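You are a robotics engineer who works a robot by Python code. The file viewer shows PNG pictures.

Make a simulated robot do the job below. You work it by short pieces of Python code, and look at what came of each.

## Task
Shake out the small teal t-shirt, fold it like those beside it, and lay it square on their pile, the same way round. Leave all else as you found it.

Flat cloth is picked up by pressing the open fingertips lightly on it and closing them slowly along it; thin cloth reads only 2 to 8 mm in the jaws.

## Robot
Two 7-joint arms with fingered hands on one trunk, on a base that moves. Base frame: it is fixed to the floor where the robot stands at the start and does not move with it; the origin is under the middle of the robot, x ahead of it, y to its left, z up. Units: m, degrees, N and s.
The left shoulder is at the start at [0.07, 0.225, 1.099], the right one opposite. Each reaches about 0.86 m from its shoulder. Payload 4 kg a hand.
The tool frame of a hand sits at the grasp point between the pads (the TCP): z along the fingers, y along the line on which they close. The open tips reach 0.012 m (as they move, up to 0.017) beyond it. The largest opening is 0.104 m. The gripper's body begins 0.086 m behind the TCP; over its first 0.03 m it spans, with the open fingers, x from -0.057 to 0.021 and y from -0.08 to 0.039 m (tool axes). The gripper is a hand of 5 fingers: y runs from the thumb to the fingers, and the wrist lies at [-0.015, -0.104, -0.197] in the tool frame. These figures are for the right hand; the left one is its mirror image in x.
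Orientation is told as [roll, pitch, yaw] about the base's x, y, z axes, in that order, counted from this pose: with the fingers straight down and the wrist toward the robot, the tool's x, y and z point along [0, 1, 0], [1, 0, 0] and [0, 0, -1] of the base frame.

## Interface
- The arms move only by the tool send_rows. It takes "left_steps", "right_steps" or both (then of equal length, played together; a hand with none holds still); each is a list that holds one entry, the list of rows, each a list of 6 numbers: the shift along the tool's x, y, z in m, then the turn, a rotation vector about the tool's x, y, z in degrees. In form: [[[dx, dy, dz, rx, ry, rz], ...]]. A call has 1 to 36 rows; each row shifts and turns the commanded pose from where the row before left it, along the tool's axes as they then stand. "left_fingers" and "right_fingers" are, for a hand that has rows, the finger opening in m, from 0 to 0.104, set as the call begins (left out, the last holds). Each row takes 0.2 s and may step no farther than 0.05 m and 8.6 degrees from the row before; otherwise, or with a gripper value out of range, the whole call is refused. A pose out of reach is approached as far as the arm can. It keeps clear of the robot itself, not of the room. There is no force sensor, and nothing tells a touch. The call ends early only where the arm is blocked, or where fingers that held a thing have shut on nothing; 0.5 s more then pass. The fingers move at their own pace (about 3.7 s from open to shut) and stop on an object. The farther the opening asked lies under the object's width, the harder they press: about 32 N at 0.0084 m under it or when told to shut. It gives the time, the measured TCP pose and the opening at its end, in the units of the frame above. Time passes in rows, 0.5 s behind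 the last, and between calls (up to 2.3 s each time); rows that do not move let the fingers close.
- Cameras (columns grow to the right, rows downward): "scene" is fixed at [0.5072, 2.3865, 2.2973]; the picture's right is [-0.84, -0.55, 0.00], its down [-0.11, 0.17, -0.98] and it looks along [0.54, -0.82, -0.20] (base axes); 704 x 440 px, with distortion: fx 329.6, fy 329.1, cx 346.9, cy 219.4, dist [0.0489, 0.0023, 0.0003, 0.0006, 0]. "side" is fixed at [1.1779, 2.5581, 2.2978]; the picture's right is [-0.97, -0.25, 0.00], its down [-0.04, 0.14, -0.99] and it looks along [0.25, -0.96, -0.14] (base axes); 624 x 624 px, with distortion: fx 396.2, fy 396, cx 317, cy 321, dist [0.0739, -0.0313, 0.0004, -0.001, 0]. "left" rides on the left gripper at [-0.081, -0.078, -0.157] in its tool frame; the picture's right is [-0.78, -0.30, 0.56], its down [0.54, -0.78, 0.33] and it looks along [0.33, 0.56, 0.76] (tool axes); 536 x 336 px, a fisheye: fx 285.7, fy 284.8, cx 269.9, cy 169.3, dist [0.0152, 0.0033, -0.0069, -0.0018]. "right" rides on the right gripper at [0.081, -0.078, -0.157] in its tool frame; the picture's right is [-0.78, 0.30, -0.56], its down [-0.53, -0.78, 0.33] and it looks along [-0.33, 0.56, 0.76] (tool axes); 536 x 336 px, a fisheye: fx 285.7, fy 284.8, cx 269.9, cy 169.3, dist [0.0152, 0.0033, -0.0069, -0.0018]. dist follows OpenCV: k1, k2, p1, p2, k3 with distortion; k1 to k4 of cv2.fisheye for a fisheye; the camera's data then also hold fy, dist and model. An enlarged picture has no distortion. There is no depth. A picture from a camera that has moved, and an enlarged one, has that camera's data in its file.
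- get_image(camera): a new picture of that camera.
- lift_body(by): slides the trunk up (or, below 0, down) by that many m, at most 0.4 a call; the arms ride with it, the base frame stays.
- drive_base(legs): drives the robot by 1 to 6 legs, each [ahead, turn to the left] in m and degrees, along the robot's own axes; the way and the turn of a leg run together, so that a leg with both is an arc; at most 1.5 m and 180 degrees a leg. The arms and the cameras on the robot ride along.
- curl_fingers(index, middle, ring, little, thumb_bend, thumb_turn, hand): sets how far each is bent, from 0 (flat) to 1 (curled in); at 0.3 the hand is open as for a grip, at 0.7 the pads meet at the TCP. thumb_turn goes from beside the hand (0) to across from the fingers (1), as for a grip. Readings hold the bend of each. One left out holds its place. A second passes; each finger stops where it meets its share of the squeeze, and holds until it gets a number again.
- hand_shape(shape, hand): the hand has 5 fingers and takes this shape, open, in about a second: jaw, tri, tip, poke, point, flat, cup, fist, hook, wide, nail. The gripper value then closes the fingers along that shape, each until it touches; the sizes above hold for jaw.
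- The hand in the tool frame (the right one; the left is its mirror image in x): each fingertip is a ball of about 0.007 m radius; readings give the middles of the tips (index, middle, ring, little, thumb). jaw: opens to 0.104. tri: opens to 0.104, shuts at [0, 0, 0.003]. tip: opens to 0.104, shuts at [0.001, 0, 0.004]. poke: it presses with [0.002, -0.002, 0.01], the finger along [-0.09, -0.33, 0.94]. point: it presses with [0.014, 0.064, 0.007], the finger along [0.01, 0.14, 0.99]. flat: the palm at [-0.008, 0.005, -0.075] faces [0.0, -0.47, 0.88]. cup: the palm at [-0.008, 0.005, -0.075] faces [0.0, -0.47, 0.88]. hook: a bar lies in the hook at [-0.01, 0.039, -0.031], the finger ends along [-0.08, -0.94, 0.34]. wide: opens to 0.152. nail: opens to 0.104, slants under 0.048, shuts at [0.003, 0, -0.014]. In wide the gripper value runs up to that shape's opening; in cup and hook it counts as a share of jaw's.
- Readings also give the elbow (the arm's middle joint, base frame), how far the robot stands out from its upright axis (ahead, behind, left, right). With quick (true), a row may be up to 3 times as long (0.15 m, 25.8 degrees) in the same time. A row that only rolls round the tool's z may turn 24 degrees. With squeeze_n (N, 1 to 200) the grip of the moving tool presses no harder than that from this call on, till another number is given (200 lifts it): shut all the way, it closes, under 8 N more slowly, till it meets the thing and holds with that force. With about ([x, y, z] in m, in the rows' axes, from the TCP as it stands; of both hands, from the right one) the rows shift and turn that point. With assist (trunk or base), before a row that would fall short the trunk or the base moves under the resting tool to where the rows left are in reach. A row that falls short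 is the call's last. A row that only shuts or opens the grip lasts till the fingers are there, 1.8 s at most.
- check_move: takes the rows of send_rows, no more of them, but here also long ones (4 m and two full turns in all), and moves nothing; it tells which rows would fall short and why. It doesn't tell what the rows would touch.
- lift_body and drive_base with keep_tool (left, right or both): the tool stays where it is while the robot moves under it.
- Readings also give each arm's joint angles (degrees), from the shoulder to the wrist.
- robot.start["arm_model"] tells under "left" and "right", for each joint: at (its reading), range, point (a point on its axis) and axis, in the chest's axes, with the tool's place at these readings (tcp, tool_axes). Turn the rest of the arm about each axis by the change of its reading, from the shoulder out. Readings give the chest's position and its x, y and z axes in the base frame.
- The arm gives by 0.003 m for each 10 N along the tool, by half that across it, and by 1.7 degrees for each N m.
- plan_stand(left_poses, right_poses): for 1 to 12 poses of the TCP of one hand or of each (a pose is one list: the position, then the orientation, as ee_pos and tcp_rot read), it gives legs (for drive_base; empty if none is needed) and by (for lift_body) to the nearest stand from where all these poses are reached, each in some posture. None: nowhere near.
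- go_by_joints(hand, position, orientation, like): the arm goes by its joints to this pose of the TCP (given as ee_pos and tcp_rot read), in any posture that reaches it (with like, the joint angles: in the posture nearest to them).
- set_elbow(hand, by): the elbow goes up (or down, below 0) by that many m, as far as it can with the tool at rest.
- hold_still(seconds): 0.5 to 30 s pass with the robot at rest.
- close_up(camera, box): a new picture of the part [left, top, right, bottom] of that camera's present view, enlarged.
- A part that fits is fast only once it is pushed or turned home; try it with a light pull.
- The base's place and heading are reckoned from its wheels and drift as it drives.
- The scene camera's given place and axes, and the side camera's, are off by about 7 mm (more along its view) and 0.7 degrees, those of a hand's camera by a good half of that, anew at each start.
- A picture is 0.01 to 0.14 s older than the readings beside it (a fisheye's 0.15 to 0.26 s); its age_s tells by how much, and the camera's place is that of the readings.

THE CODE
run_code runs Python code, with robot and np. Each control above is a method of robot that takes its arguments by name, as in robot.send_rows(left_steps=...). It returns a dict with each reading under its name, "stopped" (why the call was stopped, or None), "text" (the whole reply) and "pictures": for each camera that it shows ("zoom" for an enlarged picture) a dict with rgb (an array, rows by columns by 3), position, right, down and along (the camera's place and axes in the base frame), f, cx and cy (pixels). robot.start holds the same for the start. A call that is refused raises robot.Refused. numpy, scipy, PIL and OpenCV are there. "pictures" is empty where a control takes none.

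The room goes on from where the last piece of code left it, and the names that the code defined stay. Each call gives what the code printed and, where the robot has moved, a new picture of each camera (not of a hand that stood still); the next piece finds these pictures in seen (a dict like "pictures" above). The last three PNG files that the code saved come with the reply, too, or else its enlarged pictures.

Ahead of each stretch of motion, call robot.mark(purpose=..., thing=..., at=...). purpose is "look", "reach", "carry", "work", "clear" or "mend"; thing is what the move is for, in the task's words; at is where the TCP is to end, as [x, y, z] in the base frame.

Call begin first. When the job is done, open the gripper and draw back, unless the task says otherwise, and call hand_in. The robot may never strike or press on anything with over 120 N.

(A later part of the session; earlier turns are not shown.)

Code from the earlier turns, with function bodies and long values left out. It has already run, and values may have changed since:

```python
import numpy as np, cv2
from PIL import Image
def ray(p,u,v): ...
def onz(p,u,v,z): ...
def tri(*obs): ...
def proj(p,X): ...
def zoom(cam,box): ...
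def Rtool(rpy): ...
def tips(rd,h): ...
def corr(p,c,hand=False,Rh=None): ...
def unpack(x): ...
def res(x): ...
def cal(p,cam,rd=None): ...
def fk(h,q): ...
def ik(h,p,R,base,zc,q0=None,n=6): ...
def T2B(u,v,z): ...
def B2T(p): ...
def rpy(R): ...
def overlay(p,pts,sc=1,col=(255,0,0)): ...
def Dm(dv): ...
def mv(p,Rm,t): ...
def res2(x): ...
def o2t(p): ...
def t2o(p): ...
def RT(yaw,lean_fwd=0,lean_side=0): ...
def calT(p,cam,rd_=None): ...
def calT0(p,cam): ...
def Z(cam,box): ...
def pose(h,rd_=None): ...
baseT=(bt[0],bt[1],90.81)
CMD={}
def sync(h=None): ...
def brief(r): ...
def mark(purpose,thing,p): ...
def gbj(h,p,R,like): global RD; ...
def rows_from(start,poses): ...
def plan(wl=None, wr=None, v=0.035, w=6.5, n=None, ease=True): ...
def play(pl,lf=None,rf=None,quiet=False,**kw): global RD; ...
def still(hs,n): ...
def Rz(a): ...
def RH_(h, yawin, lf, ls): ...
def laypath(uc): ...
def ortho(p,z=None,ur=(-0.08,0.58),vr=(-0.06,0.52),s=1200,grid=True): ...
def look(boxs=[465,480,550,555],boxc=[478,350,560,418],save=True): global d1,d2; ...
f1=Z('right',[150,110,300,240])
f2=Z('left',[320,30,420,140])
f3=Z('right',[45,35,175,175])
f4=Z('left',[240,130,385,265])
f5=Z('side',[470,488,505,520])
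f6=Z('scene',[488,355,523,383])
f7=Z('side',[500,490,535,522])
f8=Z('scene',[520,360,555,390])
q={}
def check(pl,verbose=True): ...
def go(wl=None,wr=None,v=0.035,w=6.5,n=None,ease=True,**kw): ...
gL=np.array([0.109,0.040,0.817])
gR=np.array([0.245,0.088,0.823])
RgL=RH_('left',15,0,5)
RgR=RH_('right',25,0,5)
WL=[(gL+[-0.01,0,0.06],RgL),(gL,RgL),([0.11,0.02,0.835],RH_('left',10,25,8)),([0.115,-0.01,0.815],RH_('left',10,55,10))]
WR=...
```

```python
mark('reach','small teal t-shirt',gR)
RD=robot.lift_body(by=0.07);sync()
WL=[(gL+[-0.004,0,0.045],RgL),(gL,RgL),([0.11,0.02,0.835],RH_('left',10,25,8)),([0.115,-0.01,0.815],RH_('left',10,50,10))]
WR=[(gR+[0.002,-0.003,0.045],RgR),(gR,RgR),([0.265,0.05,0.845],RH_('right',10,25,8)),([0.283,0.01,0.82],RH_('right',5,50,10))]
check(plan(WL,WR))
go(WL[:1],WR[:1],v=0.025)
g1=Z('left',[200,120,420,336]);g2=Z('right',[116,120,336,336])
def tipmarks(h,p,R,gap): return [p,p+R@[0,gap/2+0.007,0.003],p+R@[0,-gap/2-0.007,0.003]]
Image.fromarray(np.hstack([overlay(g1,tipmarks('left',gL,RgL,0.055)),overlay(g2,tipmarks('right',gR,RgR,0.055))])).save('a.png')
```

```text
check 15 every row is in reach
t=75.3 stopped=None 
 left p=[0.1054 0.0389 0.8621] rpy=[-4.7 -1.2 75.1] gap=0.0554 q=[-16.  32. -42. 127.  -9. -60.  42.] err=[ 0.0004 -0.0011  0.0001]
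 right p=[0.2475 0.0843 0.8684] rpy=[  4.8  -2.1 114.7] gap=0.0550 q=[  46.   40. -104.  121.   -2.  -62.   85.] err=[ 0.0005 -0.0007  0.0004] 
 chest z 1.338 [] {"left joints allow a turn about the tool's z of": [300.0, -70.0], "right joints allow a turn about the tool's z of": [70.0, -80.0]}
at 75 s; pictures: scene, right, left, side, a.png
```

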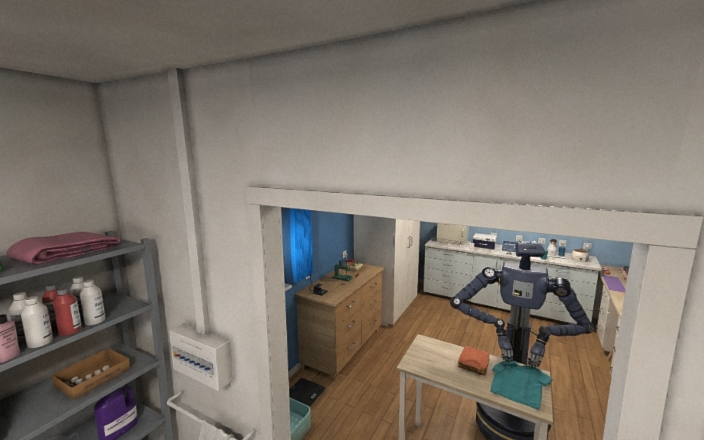

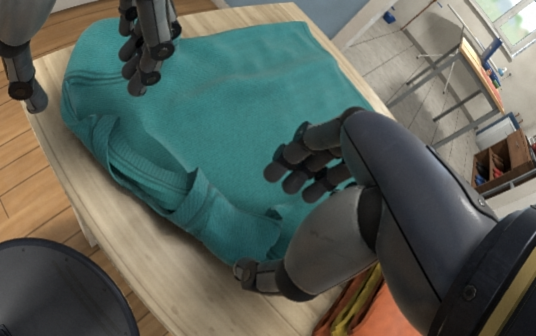

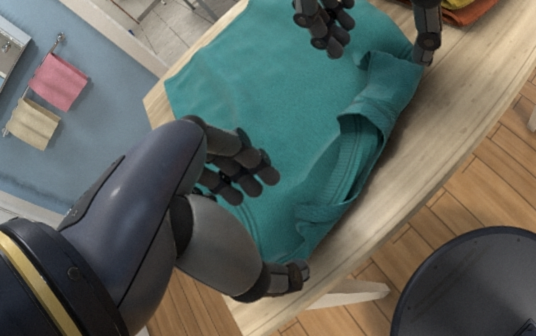

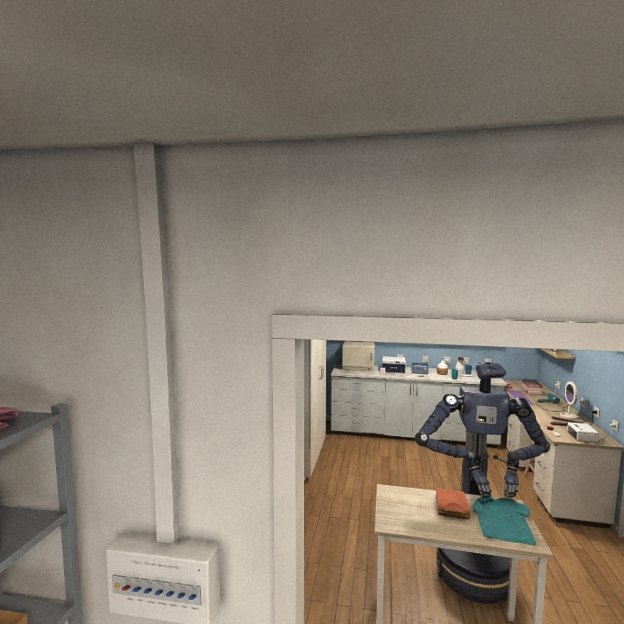

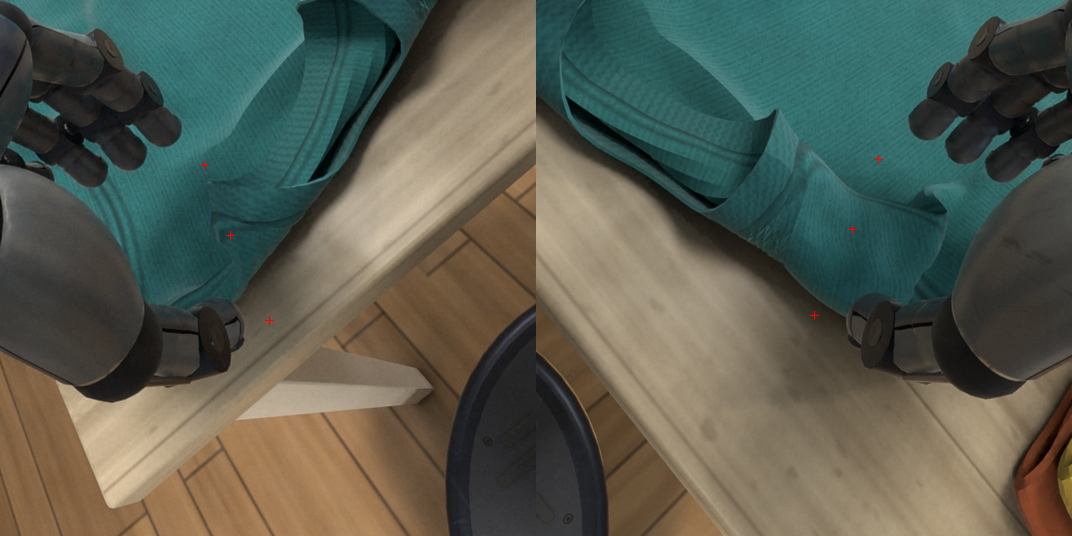

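```python
gL=np.array([0.109,0.045,0.819]);gR=np.array([0.245,0.089,0.823])
go([(gL,RgL)],[(gR,RgR)],v=0.015,quiet=True)
play(still(['left','right'],2),lf=0.0,rf=0.0)
print(RD['left_fingertips'],RD['right_fingertips'])
g1=Z('left',[200,120,420,336]);g2=Z('right',[116,120,336,336])
Image.fromarray(np.hstack([g1['rgb'],g2['rgb']])).save('c.png');look()
```

```text
t=80.2 stopped=None 
 left p=[0.1094 0.0439 0.8192] rpy=[-4.8 -1.2 75.1] gap=0.0000 q=[-15.  30. -43. 118. -11. -53.  43.] err=[ 0.0004 -0.0011  0.0002]
 right p=[0.2452 0.0883 0.8232] rpy=[  4.8  -2.2 114.6] gap=0.0000 q=[  43.   37. -105.  112.   -6.  -57.   88.] err=[ 0.0002 -0.0007  0.0002] 
 chest z 1.3381 [] {"left joints allow a turn about the tool's z of": [290.0, -60.0], "right joints allow a turn about the tool's z of": [90.0, -330.0]}
[[-0.0069, 0.0033, 0.0038], [0.0119, -0.0007, 0.004], [0.0269, -0.0006, -0.0003], [0.0429, 0.0021, -0.0129], [-0.0002, -0.0096, 0.0024]] [[0.0079, 0.0048, 0.0045], [-0.0104, 0.004, 0.0036], [-0.0272, 0.0004, 0.0006], [-0.0431, 0.0019, -0.0115], [0.0002, -0.0064, 0.0043]]
at 80 s; pictures: scene, right, left, side, c.png, a.png, b.png
```

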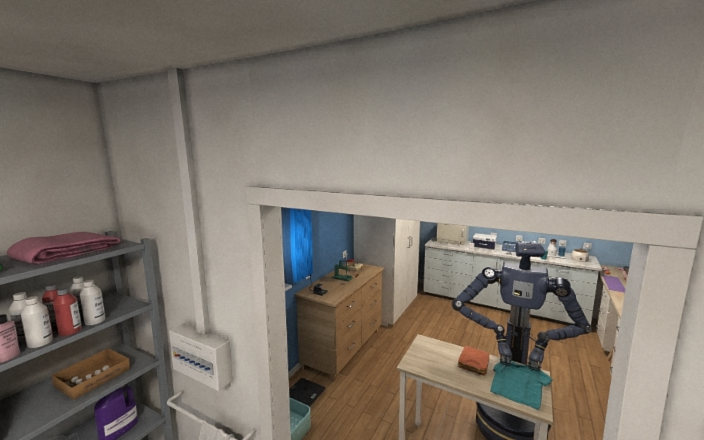

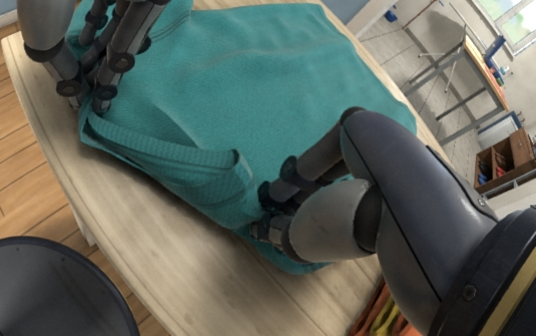

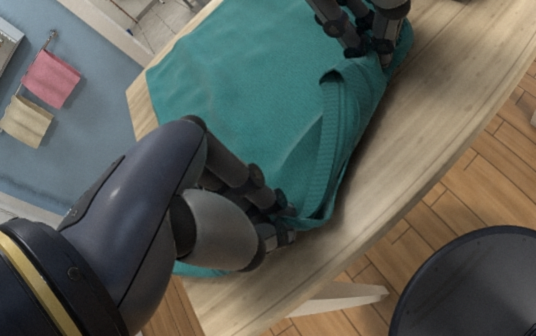

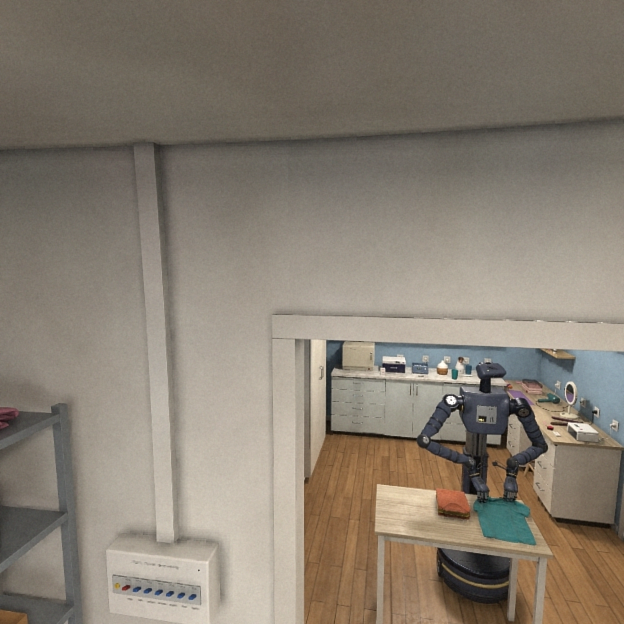

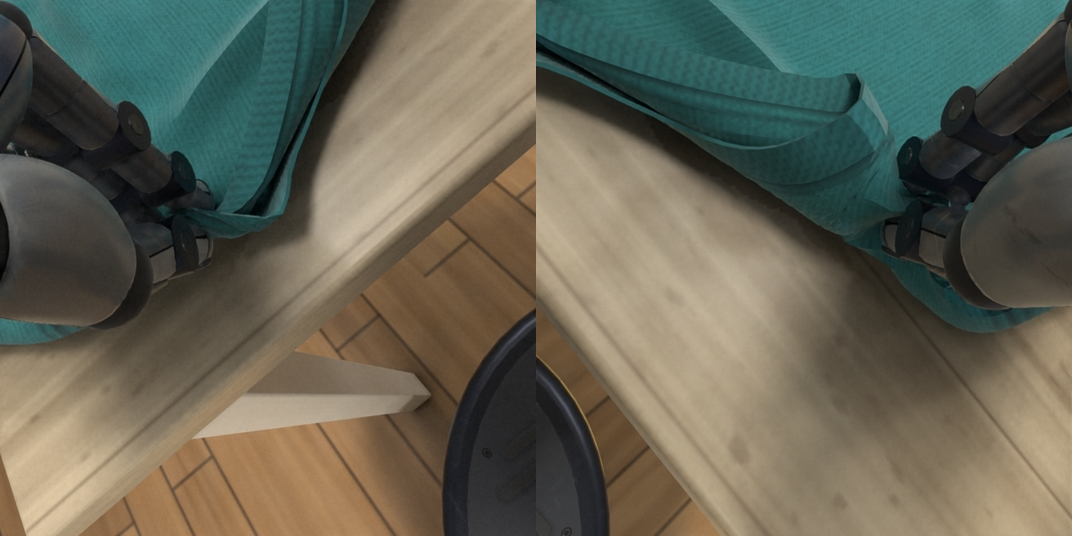

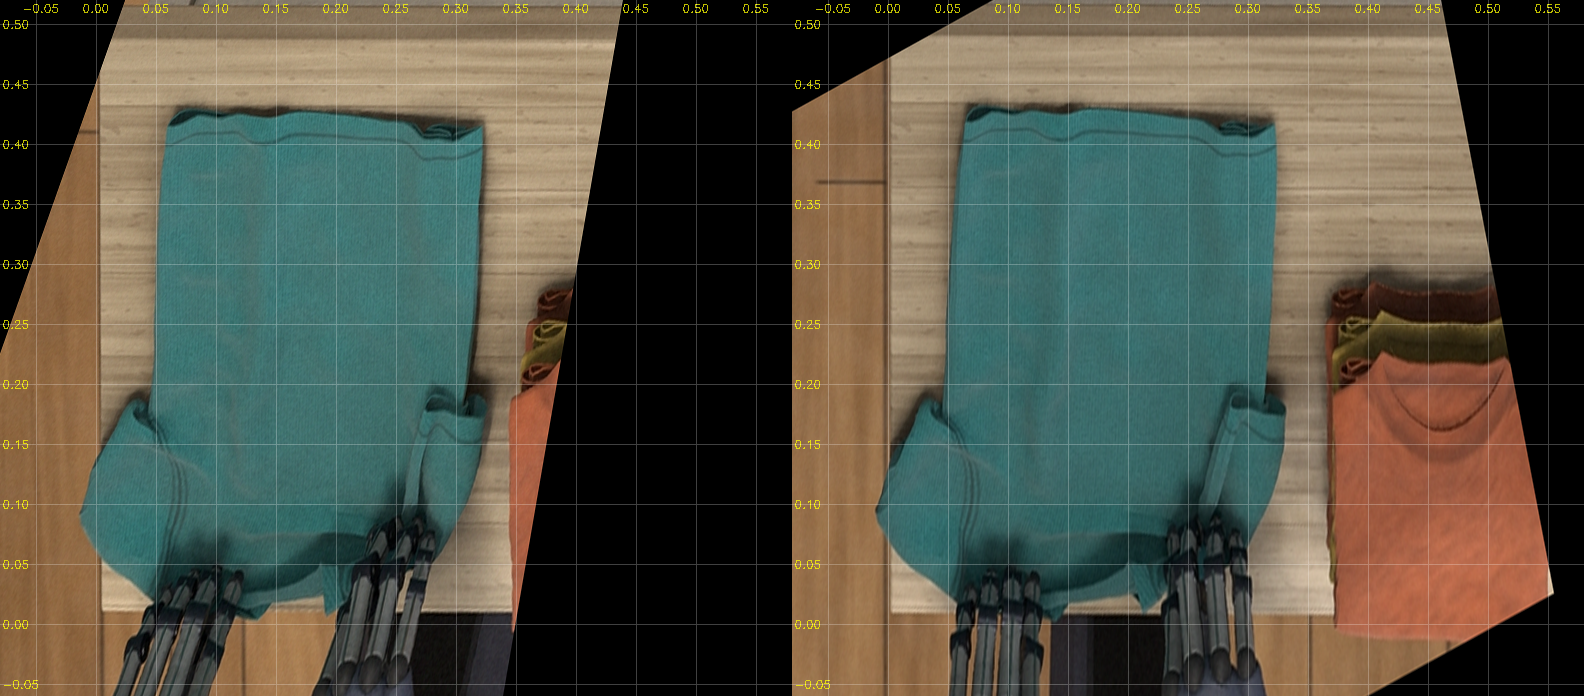

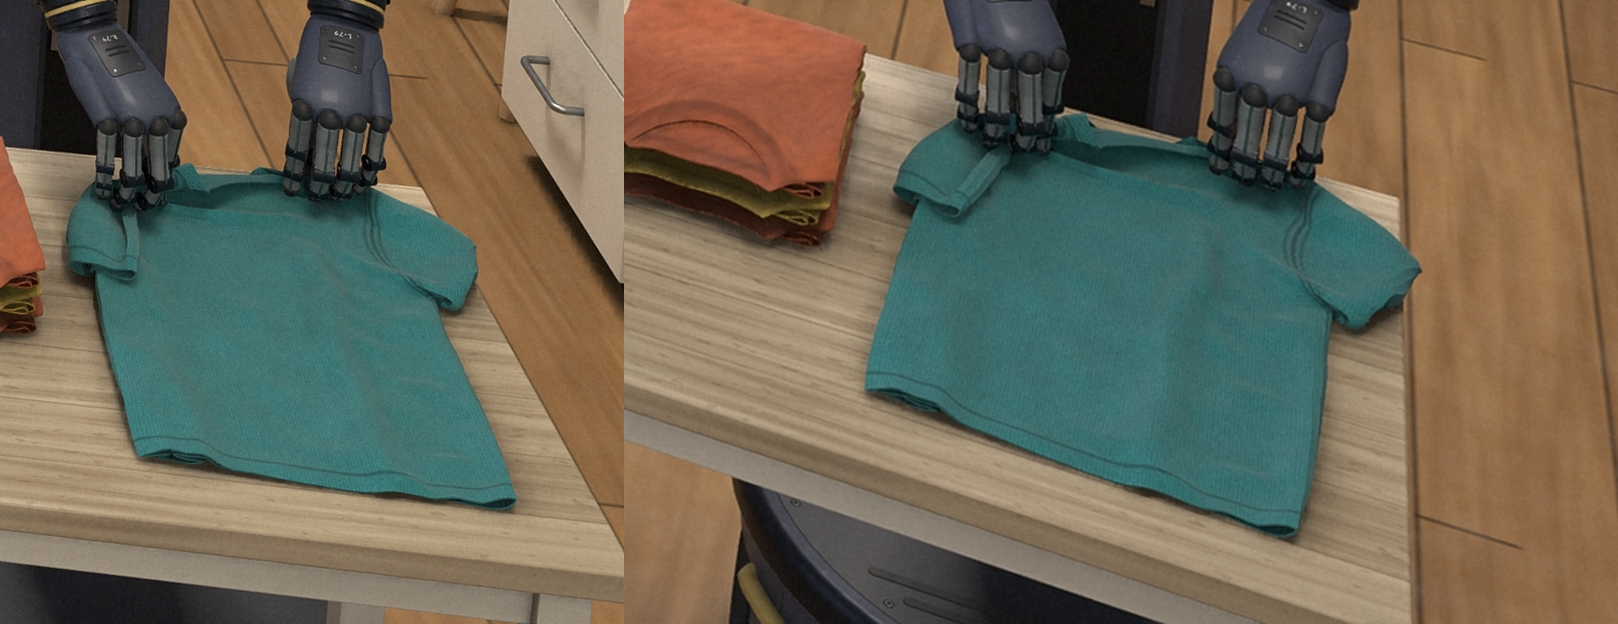

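```python
mark('work','small teal t-shirt',[0.288,0.008,0.818])
go([([0.114,0.02,0.832],RH_('left',12,25,8)),([0.122,-0.015,0.815],RH_('left',8,52,10))],
   [([0.266,0.05,0.842],RH_('right',12,25,8)),([0.288,0.008,0.820],RH_('right',0,52,10))],v=0.015,w=5)
g1=calT(robot.get_image(camera='left')['pictures']['left'],'left');g2=calT(robot.get_image(camera='right')['pictures']['right'],'right')
look()
```

```text
t=83.7 stopped=None 
 left p=[ 0.123  -0.0155  0.8153] rpy=[  0.  -52.5  77.2] gap=0.0000 q=[ -31.   22.  -47.   86. -134.  -56.  139.] err=[ 0.001  -0.0005  0.0003]
 right p=[0.287  0.0073 0.8202] rpy=[ 10.3 -51.9  89.8] gap=0.0000 q=[  10.   30. -108.   87.  -84.  -96.  131.] err=[-0.001  -0.0007  0.0002] 
 chest z 1.3383 [] {"left joints allow a turn about the tool's z of": [130.0, -90.0], "right joints allow a turn about the tool's z of": [110.0, -260.0]}
at 84 s; pictures: scene, right, left, side, a.png, b.png
```

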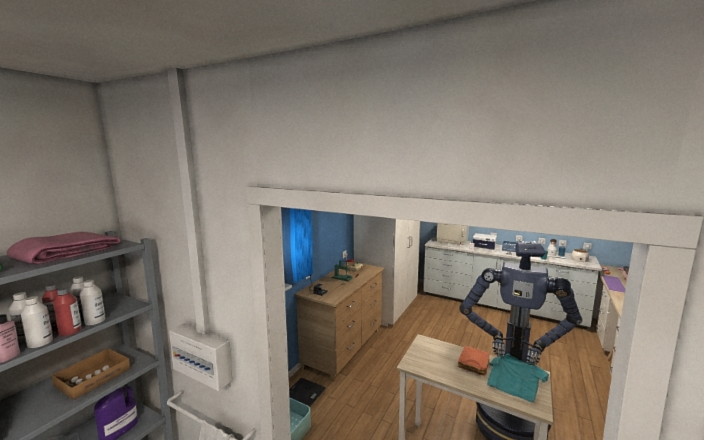

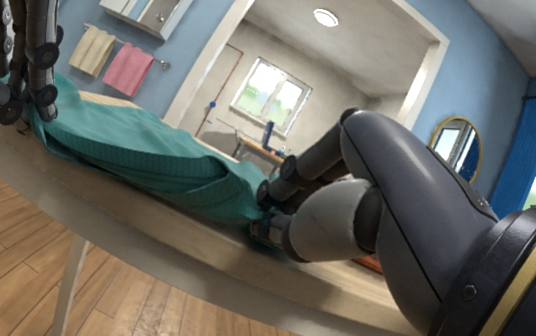

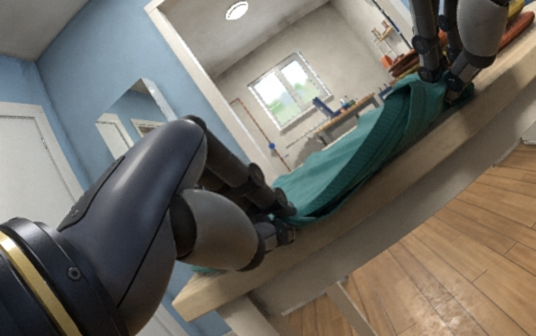

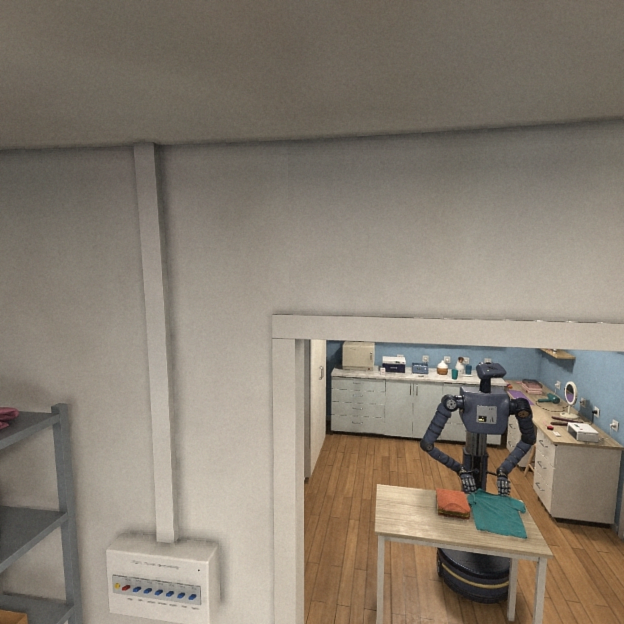

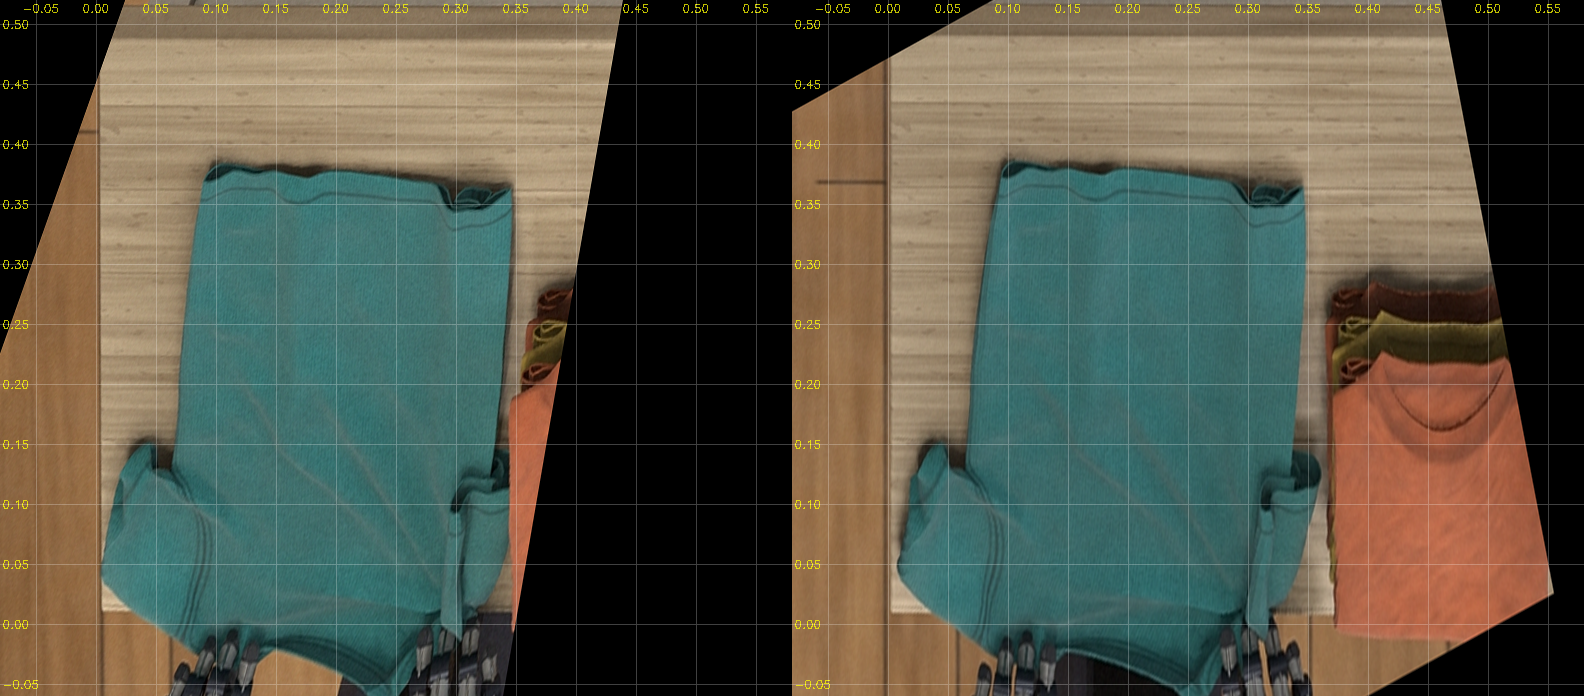

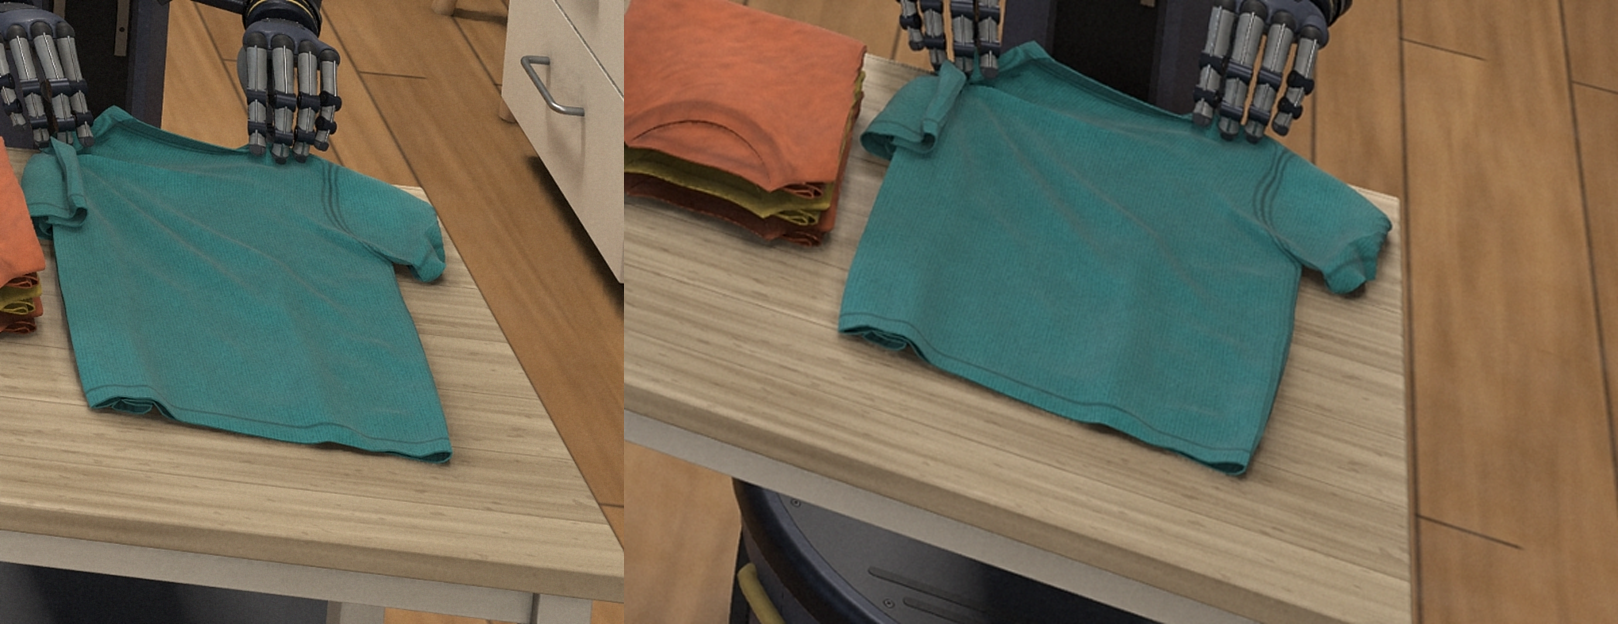

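```python
f5=Z('side',[472,515,494,537]);f6=Z('scene',[485,378,507,396]);f7=Z('side',[466,488,494,516]);f8=Z('scene',[486,354,512,378])
Image.fromarray(np.vstack([np.hstack([f5['rgb'],f7['rgb'],np.zeros((624,160,3),np.uint8)]),np.hstack([f6['rgb'],f8['rgb']])])).save('c.png')
```

```text
at 84 s; pictures: c.png
```

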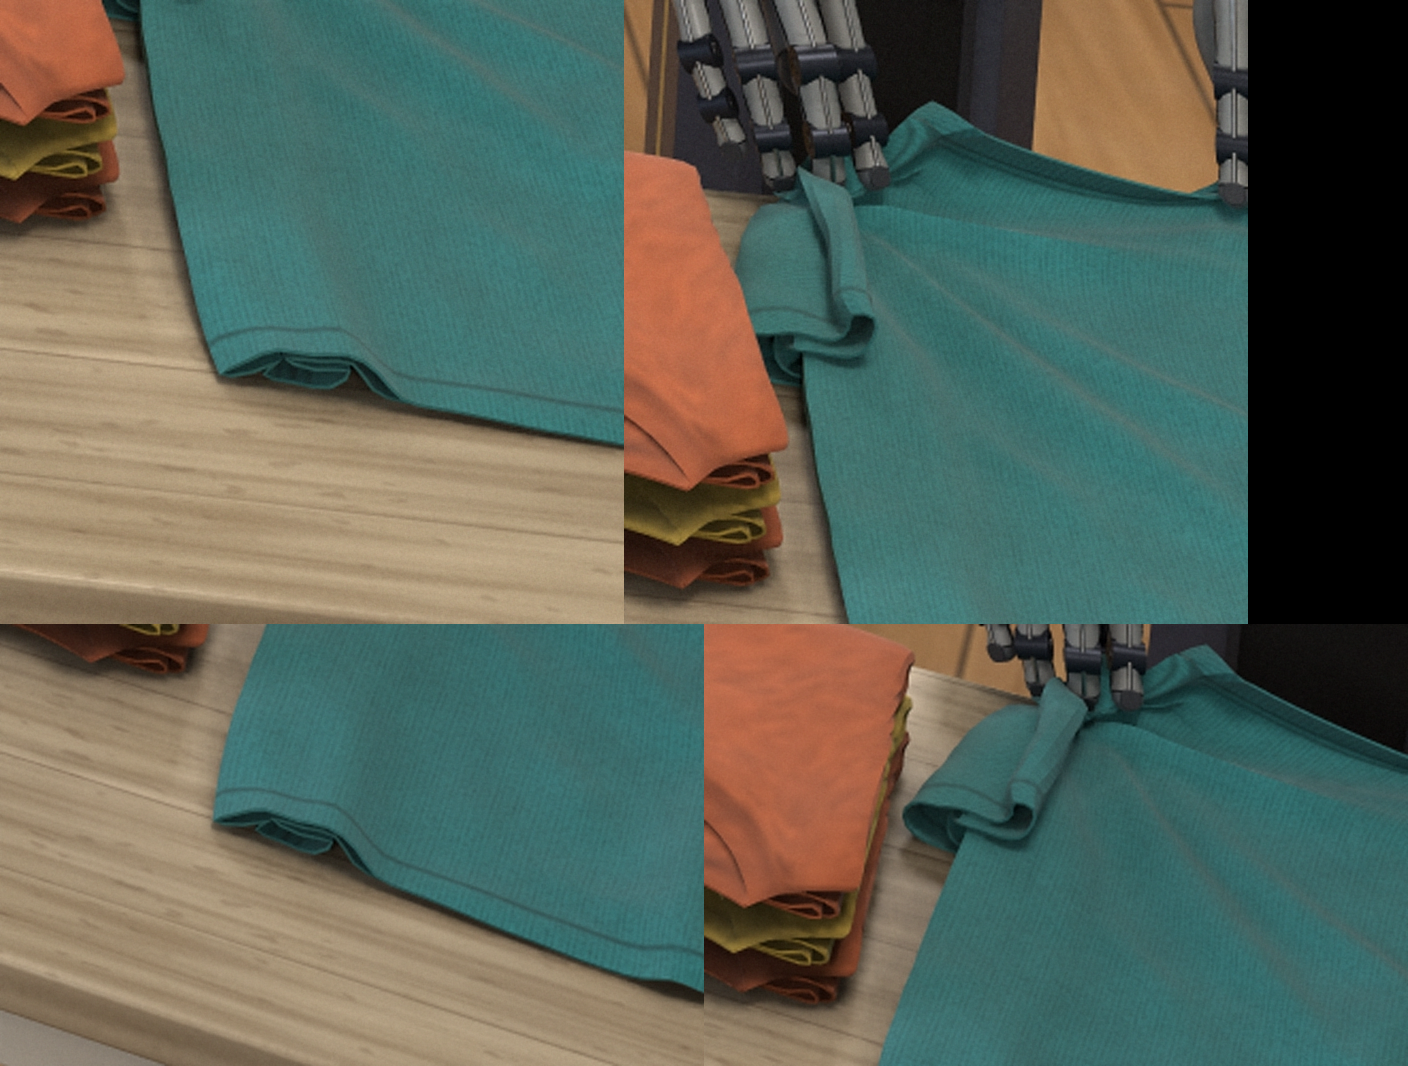

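```python
def RY(h,yawin,lf=0,ls=0): return RH_(h,yawin,lf,ls)
WL=[([0.12,-0.055,0.815],RH_('left',8,50,10)),([0.10,-0.055,0.87],RH_('left',15,35,8)),([0.05,0.0,0.91],RH_('left',40,10,3)),([0.02,0.055,0.90],RH_('left',75,0,0))]
WR=[([0.288,-0.04,0.822],RH_('right',0,50,10)),([0.285,-0.03,0.88],RH_('right',5,38,8)),([0.24,0.13,0.93],RH_('right',35,25,3)),([0.13,0.31,0.90],RH_('right',70,22,0))]
print(check(plan(WL,WR)))
for zc in (1.338,1.28):
  for p,R in [([0.105,0.365,0.81],RH_('right',75,22,0)),([0.105,0.365,0.81],RH_('right',80,10,0)),([0.2,0.355,0.83],RH_('right',80,15,30))]:
    print(zc,ik('right',p,R,baseT,zc,q0=[50,10,-60,50,60,-50,-40],n=1))
```

```text
check 17 every row is in reach
True
1.338 (array([ 48.5892,  -4.3999, -72.9142,  33.0496,  74.8861, -21.5067, -61.1599]), np.float64(0.0004406010487643705), 18.60013334776645, array([0.3788, 0.0581, 1.1258]))
1.338 (array([ 55.8875, -15.4213, -74.1875,   7.2522, 104.4691, -35.5358, -87.4691]), np.float64(0.9862987803922244), 5.252197789967409, array([0.3167, 0.0699, 1.1671]))
1.338 (array([  49.061 ,   -1.403 ,  -22.3736,    7.3062,  100.9571,  -62.7852, -129.4165]), np.float64(0.4545427152915306), 5.3061784559904615, array([0.4073, 0.0702, 1.136 ]))
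1.28 (array([ 51.2664,   3.082 , -74.0728,  51.2442,  58.0526, -28.802 , -38.1866]), np.float64(0.00010653802575782251), 26.08202699615854, array([0.4215, 0.0705, 1.0775]))
1.28 (array([ 56.4769,  -4.8109, -70.1409,  32.3554,  82.674 , -41.2523, -62.513 ]), np.float64(0.0005317058236431807), 18.189115497368974, array([0.3763, 0.0851, 1.105 ]))
1.28 (array([  39.6748,    7.2981,  -30.0278,   40.7513,   98.7133,  -60.0477, -105.6544]), np.float64(0.0002012261871169826), 30.298064415645737, array([0.4555, 0.0328, 1.0382]))
at 84 s; pictures: scene, side
```

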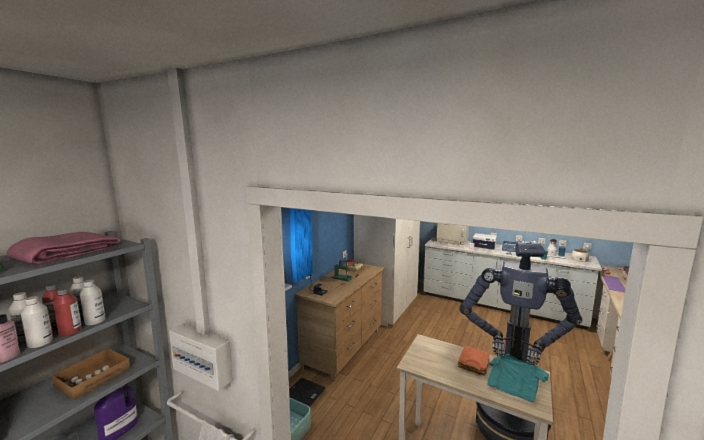

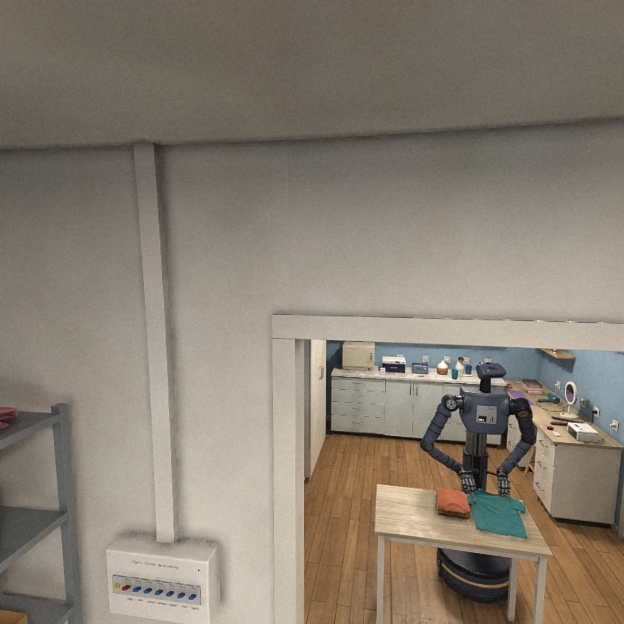

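```python
mark('clear','small teal t-shirt',[0.12,-0.055,0.815])
play(still(['left','right'],1),lf=0.028,rf=0.028,quiet=True)
WL[-1]=([0.02,0.055,0.945],RH_('left',75,0,0));WR[-1]=([0.115,0.345,0.945],RH_('right',75,15,0))
WL[-2]=([0.055,0.0,0.93],RH_('left',40,10,3));WR[-2]=([0.24,0.13,0.95],RH_('right',35,25,3))
pl=plan(WL,WR,v=0.035)
assert check(pl)
play({h:pl[h][:3] for h in pl},quiet=True)
mark('reach','small teal t-shirt',[0.02,0.06,0.81])
play({h:pl[h][3:] for h in pl},lf=0.06,rf=0.06,quiet=True)
RD=robot.lift_body(by=-0.06);sync();brief(RD)
look()
```

```text
check 18 every row is in reach
t=91.5 stopped=None 
 left p=[0.0194 0.0548 0.8852] rpy=[ 0.1 -0.1 15.2] gap=0.0593 q=[ -12.   29.   -4.  129. -122.   87.  130.] err=[0. 0. 0.]
 right p=[0.1155 0.3457 0.8843] rpy=[-14.2  -4.  165.3] gap=0.0582 q=[  95.   -5. -147.   67.   42.    4.   60.] err=[0. 0. 0.] 
 chest z 1.2789 [] {}
at 92 s; pictures: scene, right, left, side, a.png, b.png
```

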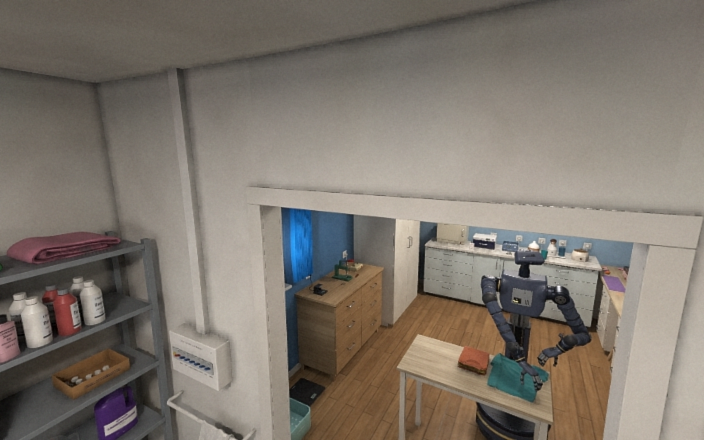

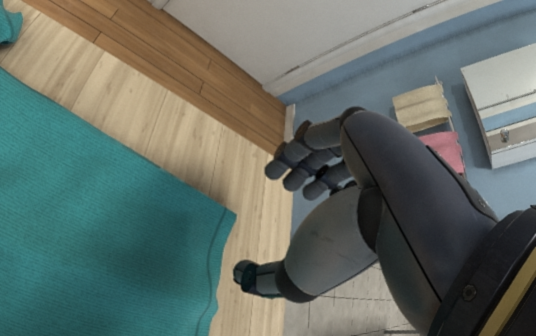

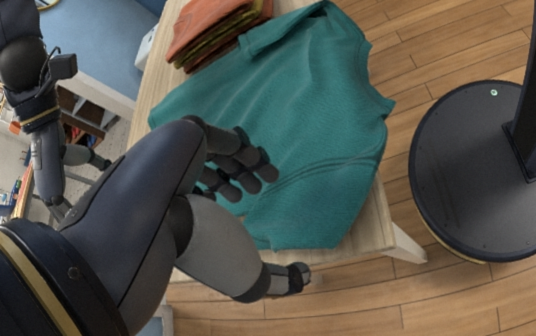

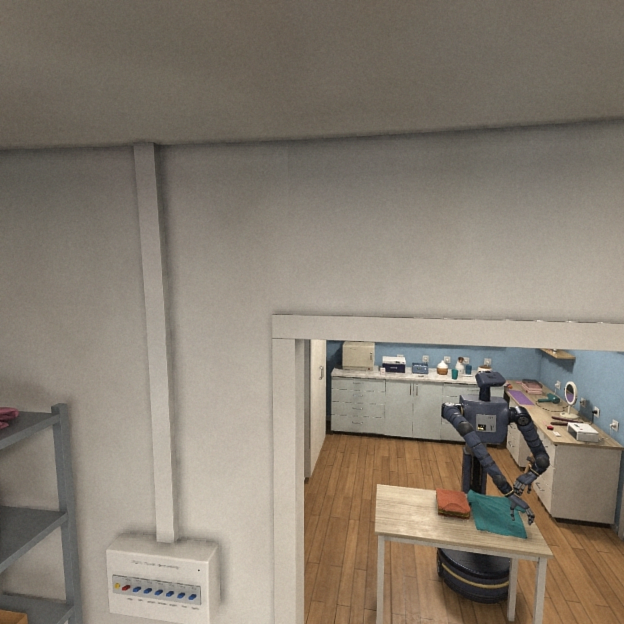

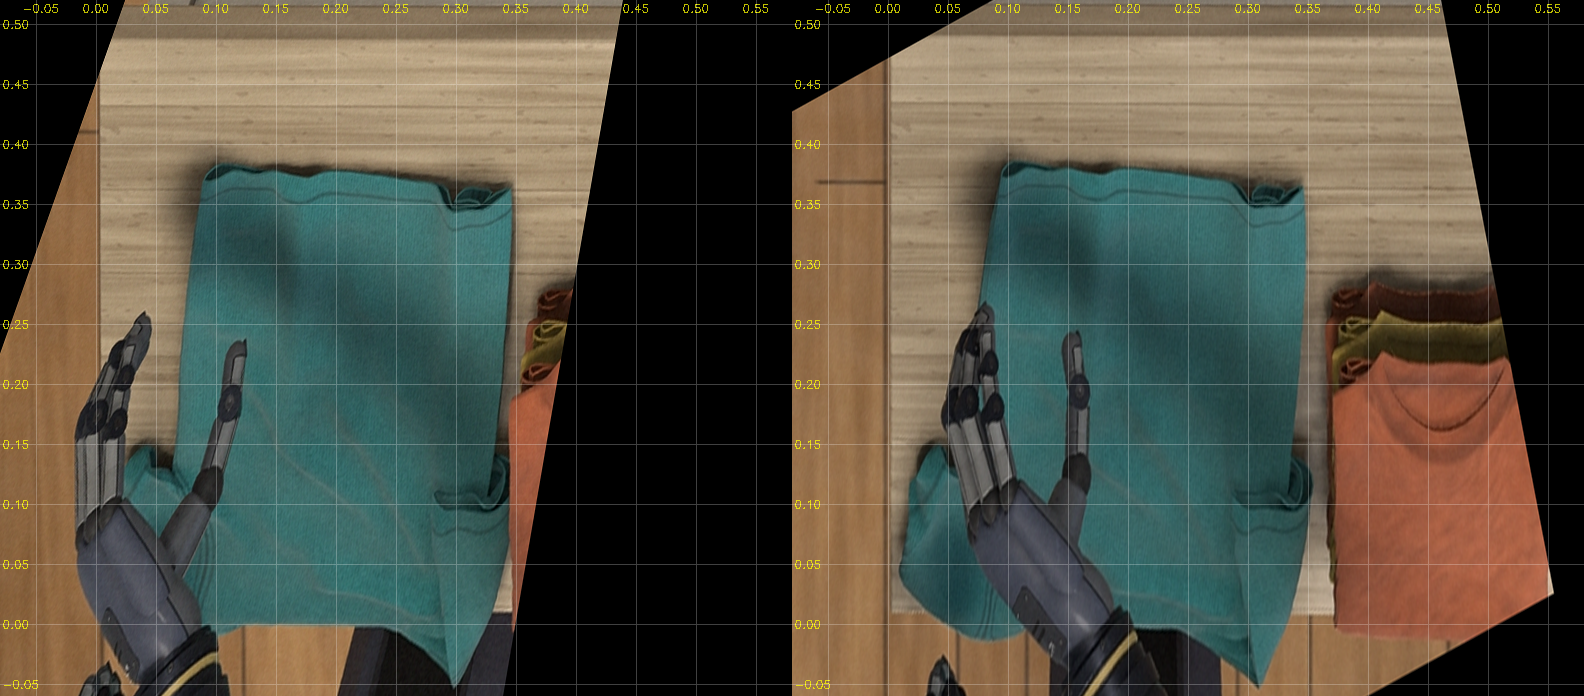

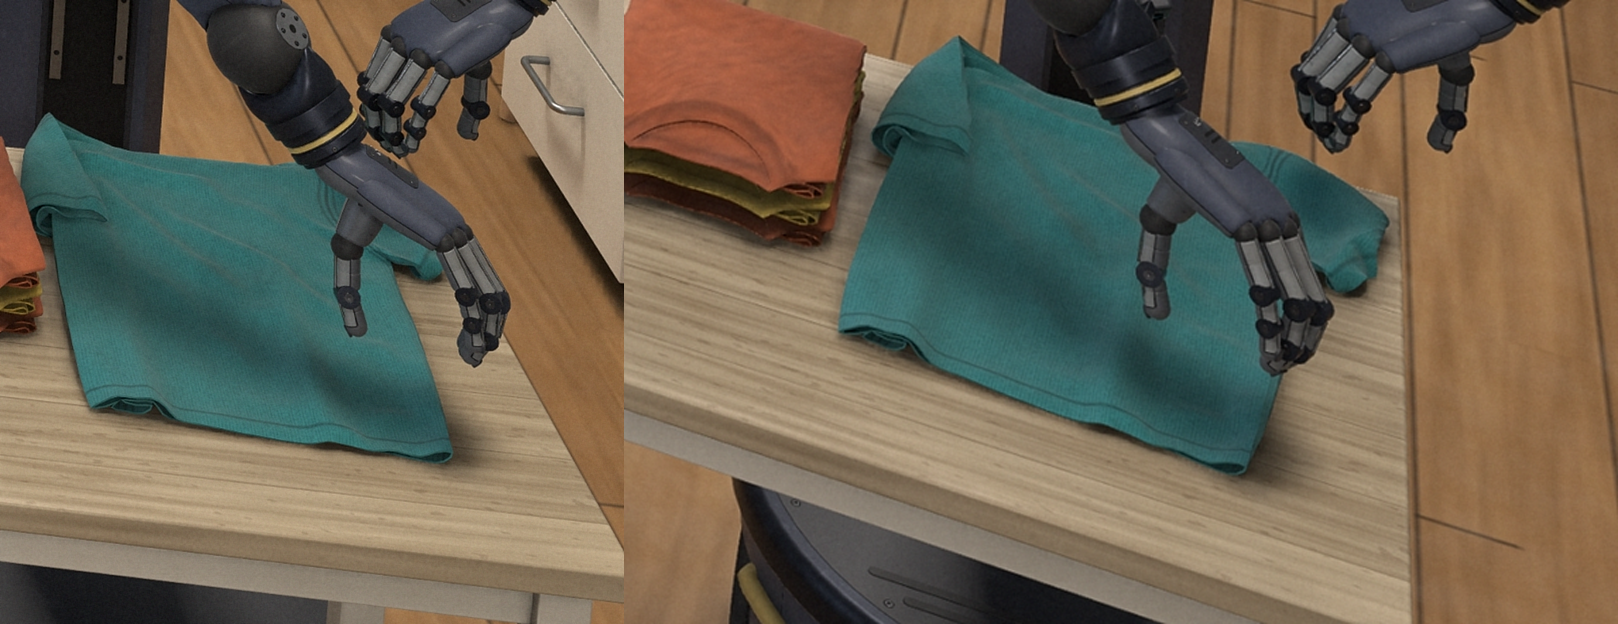

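```python
SL=calT(seen['left'],'left');SR=calT(seen['right'],'right')
g1=Z('left',[210,0,420,280]);g2=Z('right',[120,130,320,330])
Image.fromarray(np.hstack([ortho(g1,ur=(-0.05,0.42),vr=(-0.08,0.3),s=1600),ortho(g2,ur=(0.0,0.3),vr=(0.12,0.5),s=1600)[:608]])).save('a.png')
Image.fromarray(np.hstack([g1['rgb'],g2['rgb']])).save('b.png')
```

```text
at 92 s; pictures: a.png, b.png
```

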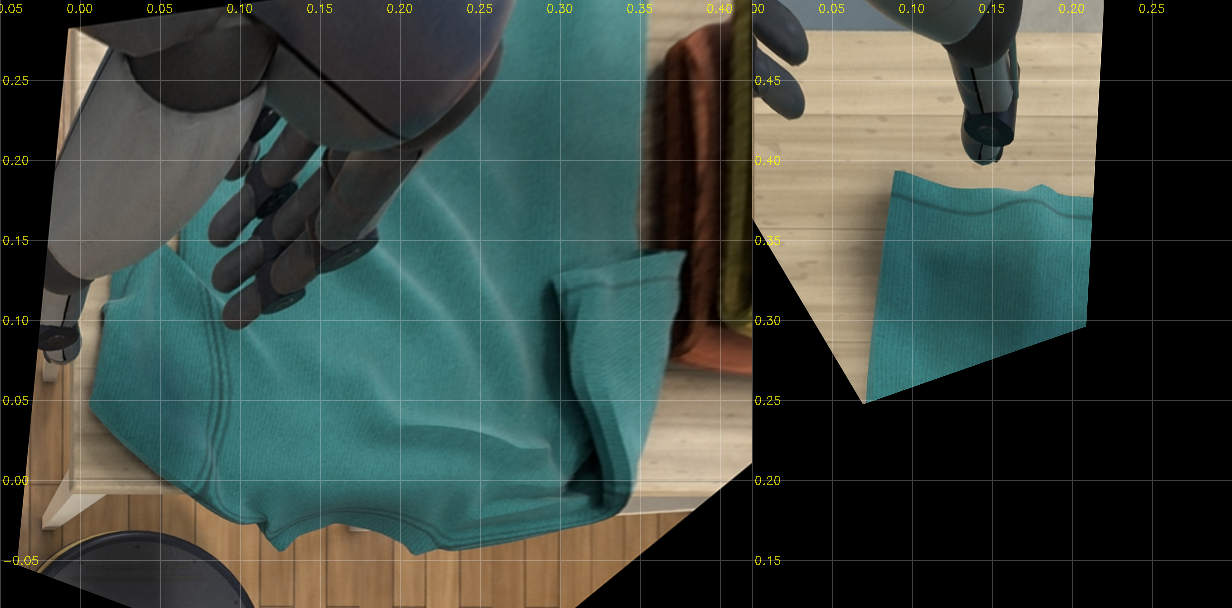

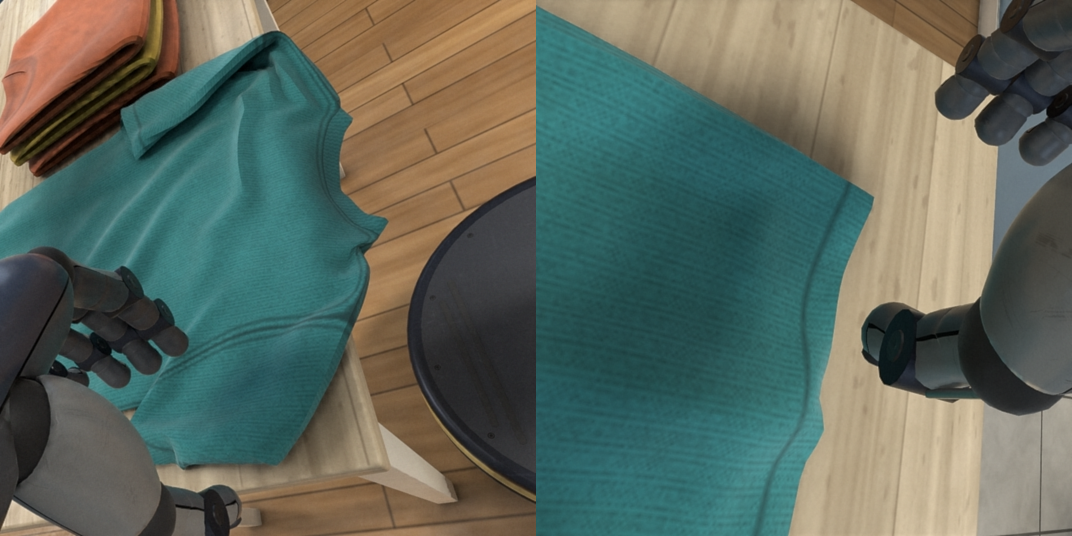

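```python
gL=np.array([0.022,0.068,0.813]);gR=np.array([0.094,0.362,0.811])
RgL=RH_('left',82,0,0);RgR=RH_('right',80,12,-4)
FL_=[([0.042,0.065,0.865],RH_('left',82,0,-5)),([0.115,0.058,0.892],RH_('left',82,0,-15)),([0.18,0.052,0.868],RH_('left',82,0,-25)),([0.212,0.049,0.832],RH_('left',82,0,-30))]
FR_=[([0.108,0.361,0.835],RH_('right',80,12,4)),([0.14,0.358,0.848],RH_('right',80,12,16)),([0.165,0.356,0.838],RH_('right',80,12,28)),([0.176,0.355,0.825],RH_('right',80,12,35))]
check(plan([(gL,RgL)]+FL_,[(gR,RgR)]+FR_,v=0.02))
```

```text
check 18 every row is in reach
at 92 s; pictures: scene, side
```

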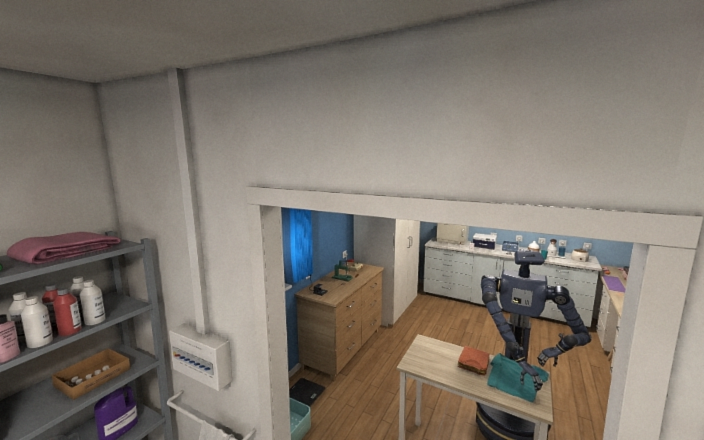

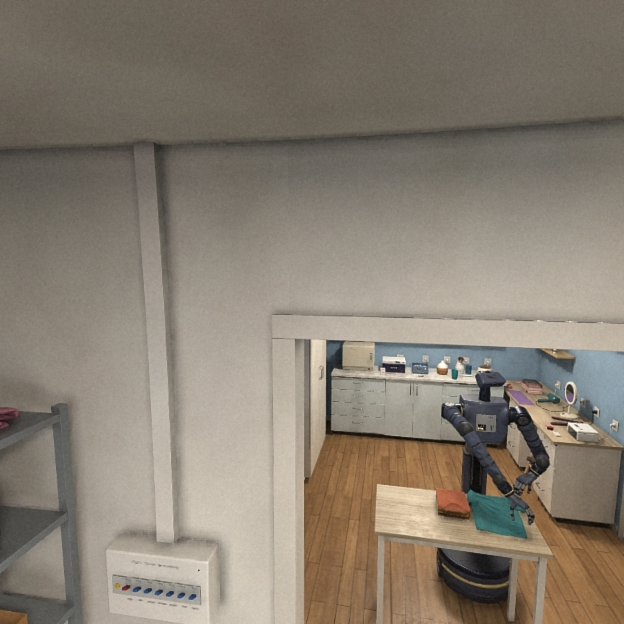

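```python
mark('reach','small teal t-shirt',gL)
go([(gL+[0,0,0.025],RgL),(gL,RgL)],[(gR+[0,0,0.025],RgR),(gR,RgR)],v=0.014,lf=0.05,rf=0.045)
g1=Z('left',[200,120,420,336]);g2=Z('right',[116,120,336,336])
Image.fromarray(np.hstack([g1['rgb'],g2['rgb']])).save('a.png')
print(tips(RD,'right')[:,2],tips(RD,'left')[:,2])
```

```text
t=93.6 stopped=None 
 left p=[0.023  0.0667 0.8134] rpy=[ 0.  -0.2  7.6] gap=0.0499 q=[ -10.   28.  -10.  114. -121.   81.  116.] err=[ 0.001  -0.0013  0.0004]
 right p=[0.0936 0.362  0.8143] rpy=[-12.6   1.7 169.5] gap=0.0454 q=[  78.  -12. -144.   36.  -12.   21.  105.] err=[-0.0004 -0.      0.0033] 
 chest z 1.278 [] {"left joints allow a turn about the tool's z of": [250.0, -60.0], "right joints allow a turn about the tool's z of": [10.0, -10.0]}
[0.809  0.8118 0.8183 0.8343 0.8123] [0.8093 0.8088 0.8142 0.8252 0.8106]
at 94 s; pictures: scene, right, left, side, a.png
```

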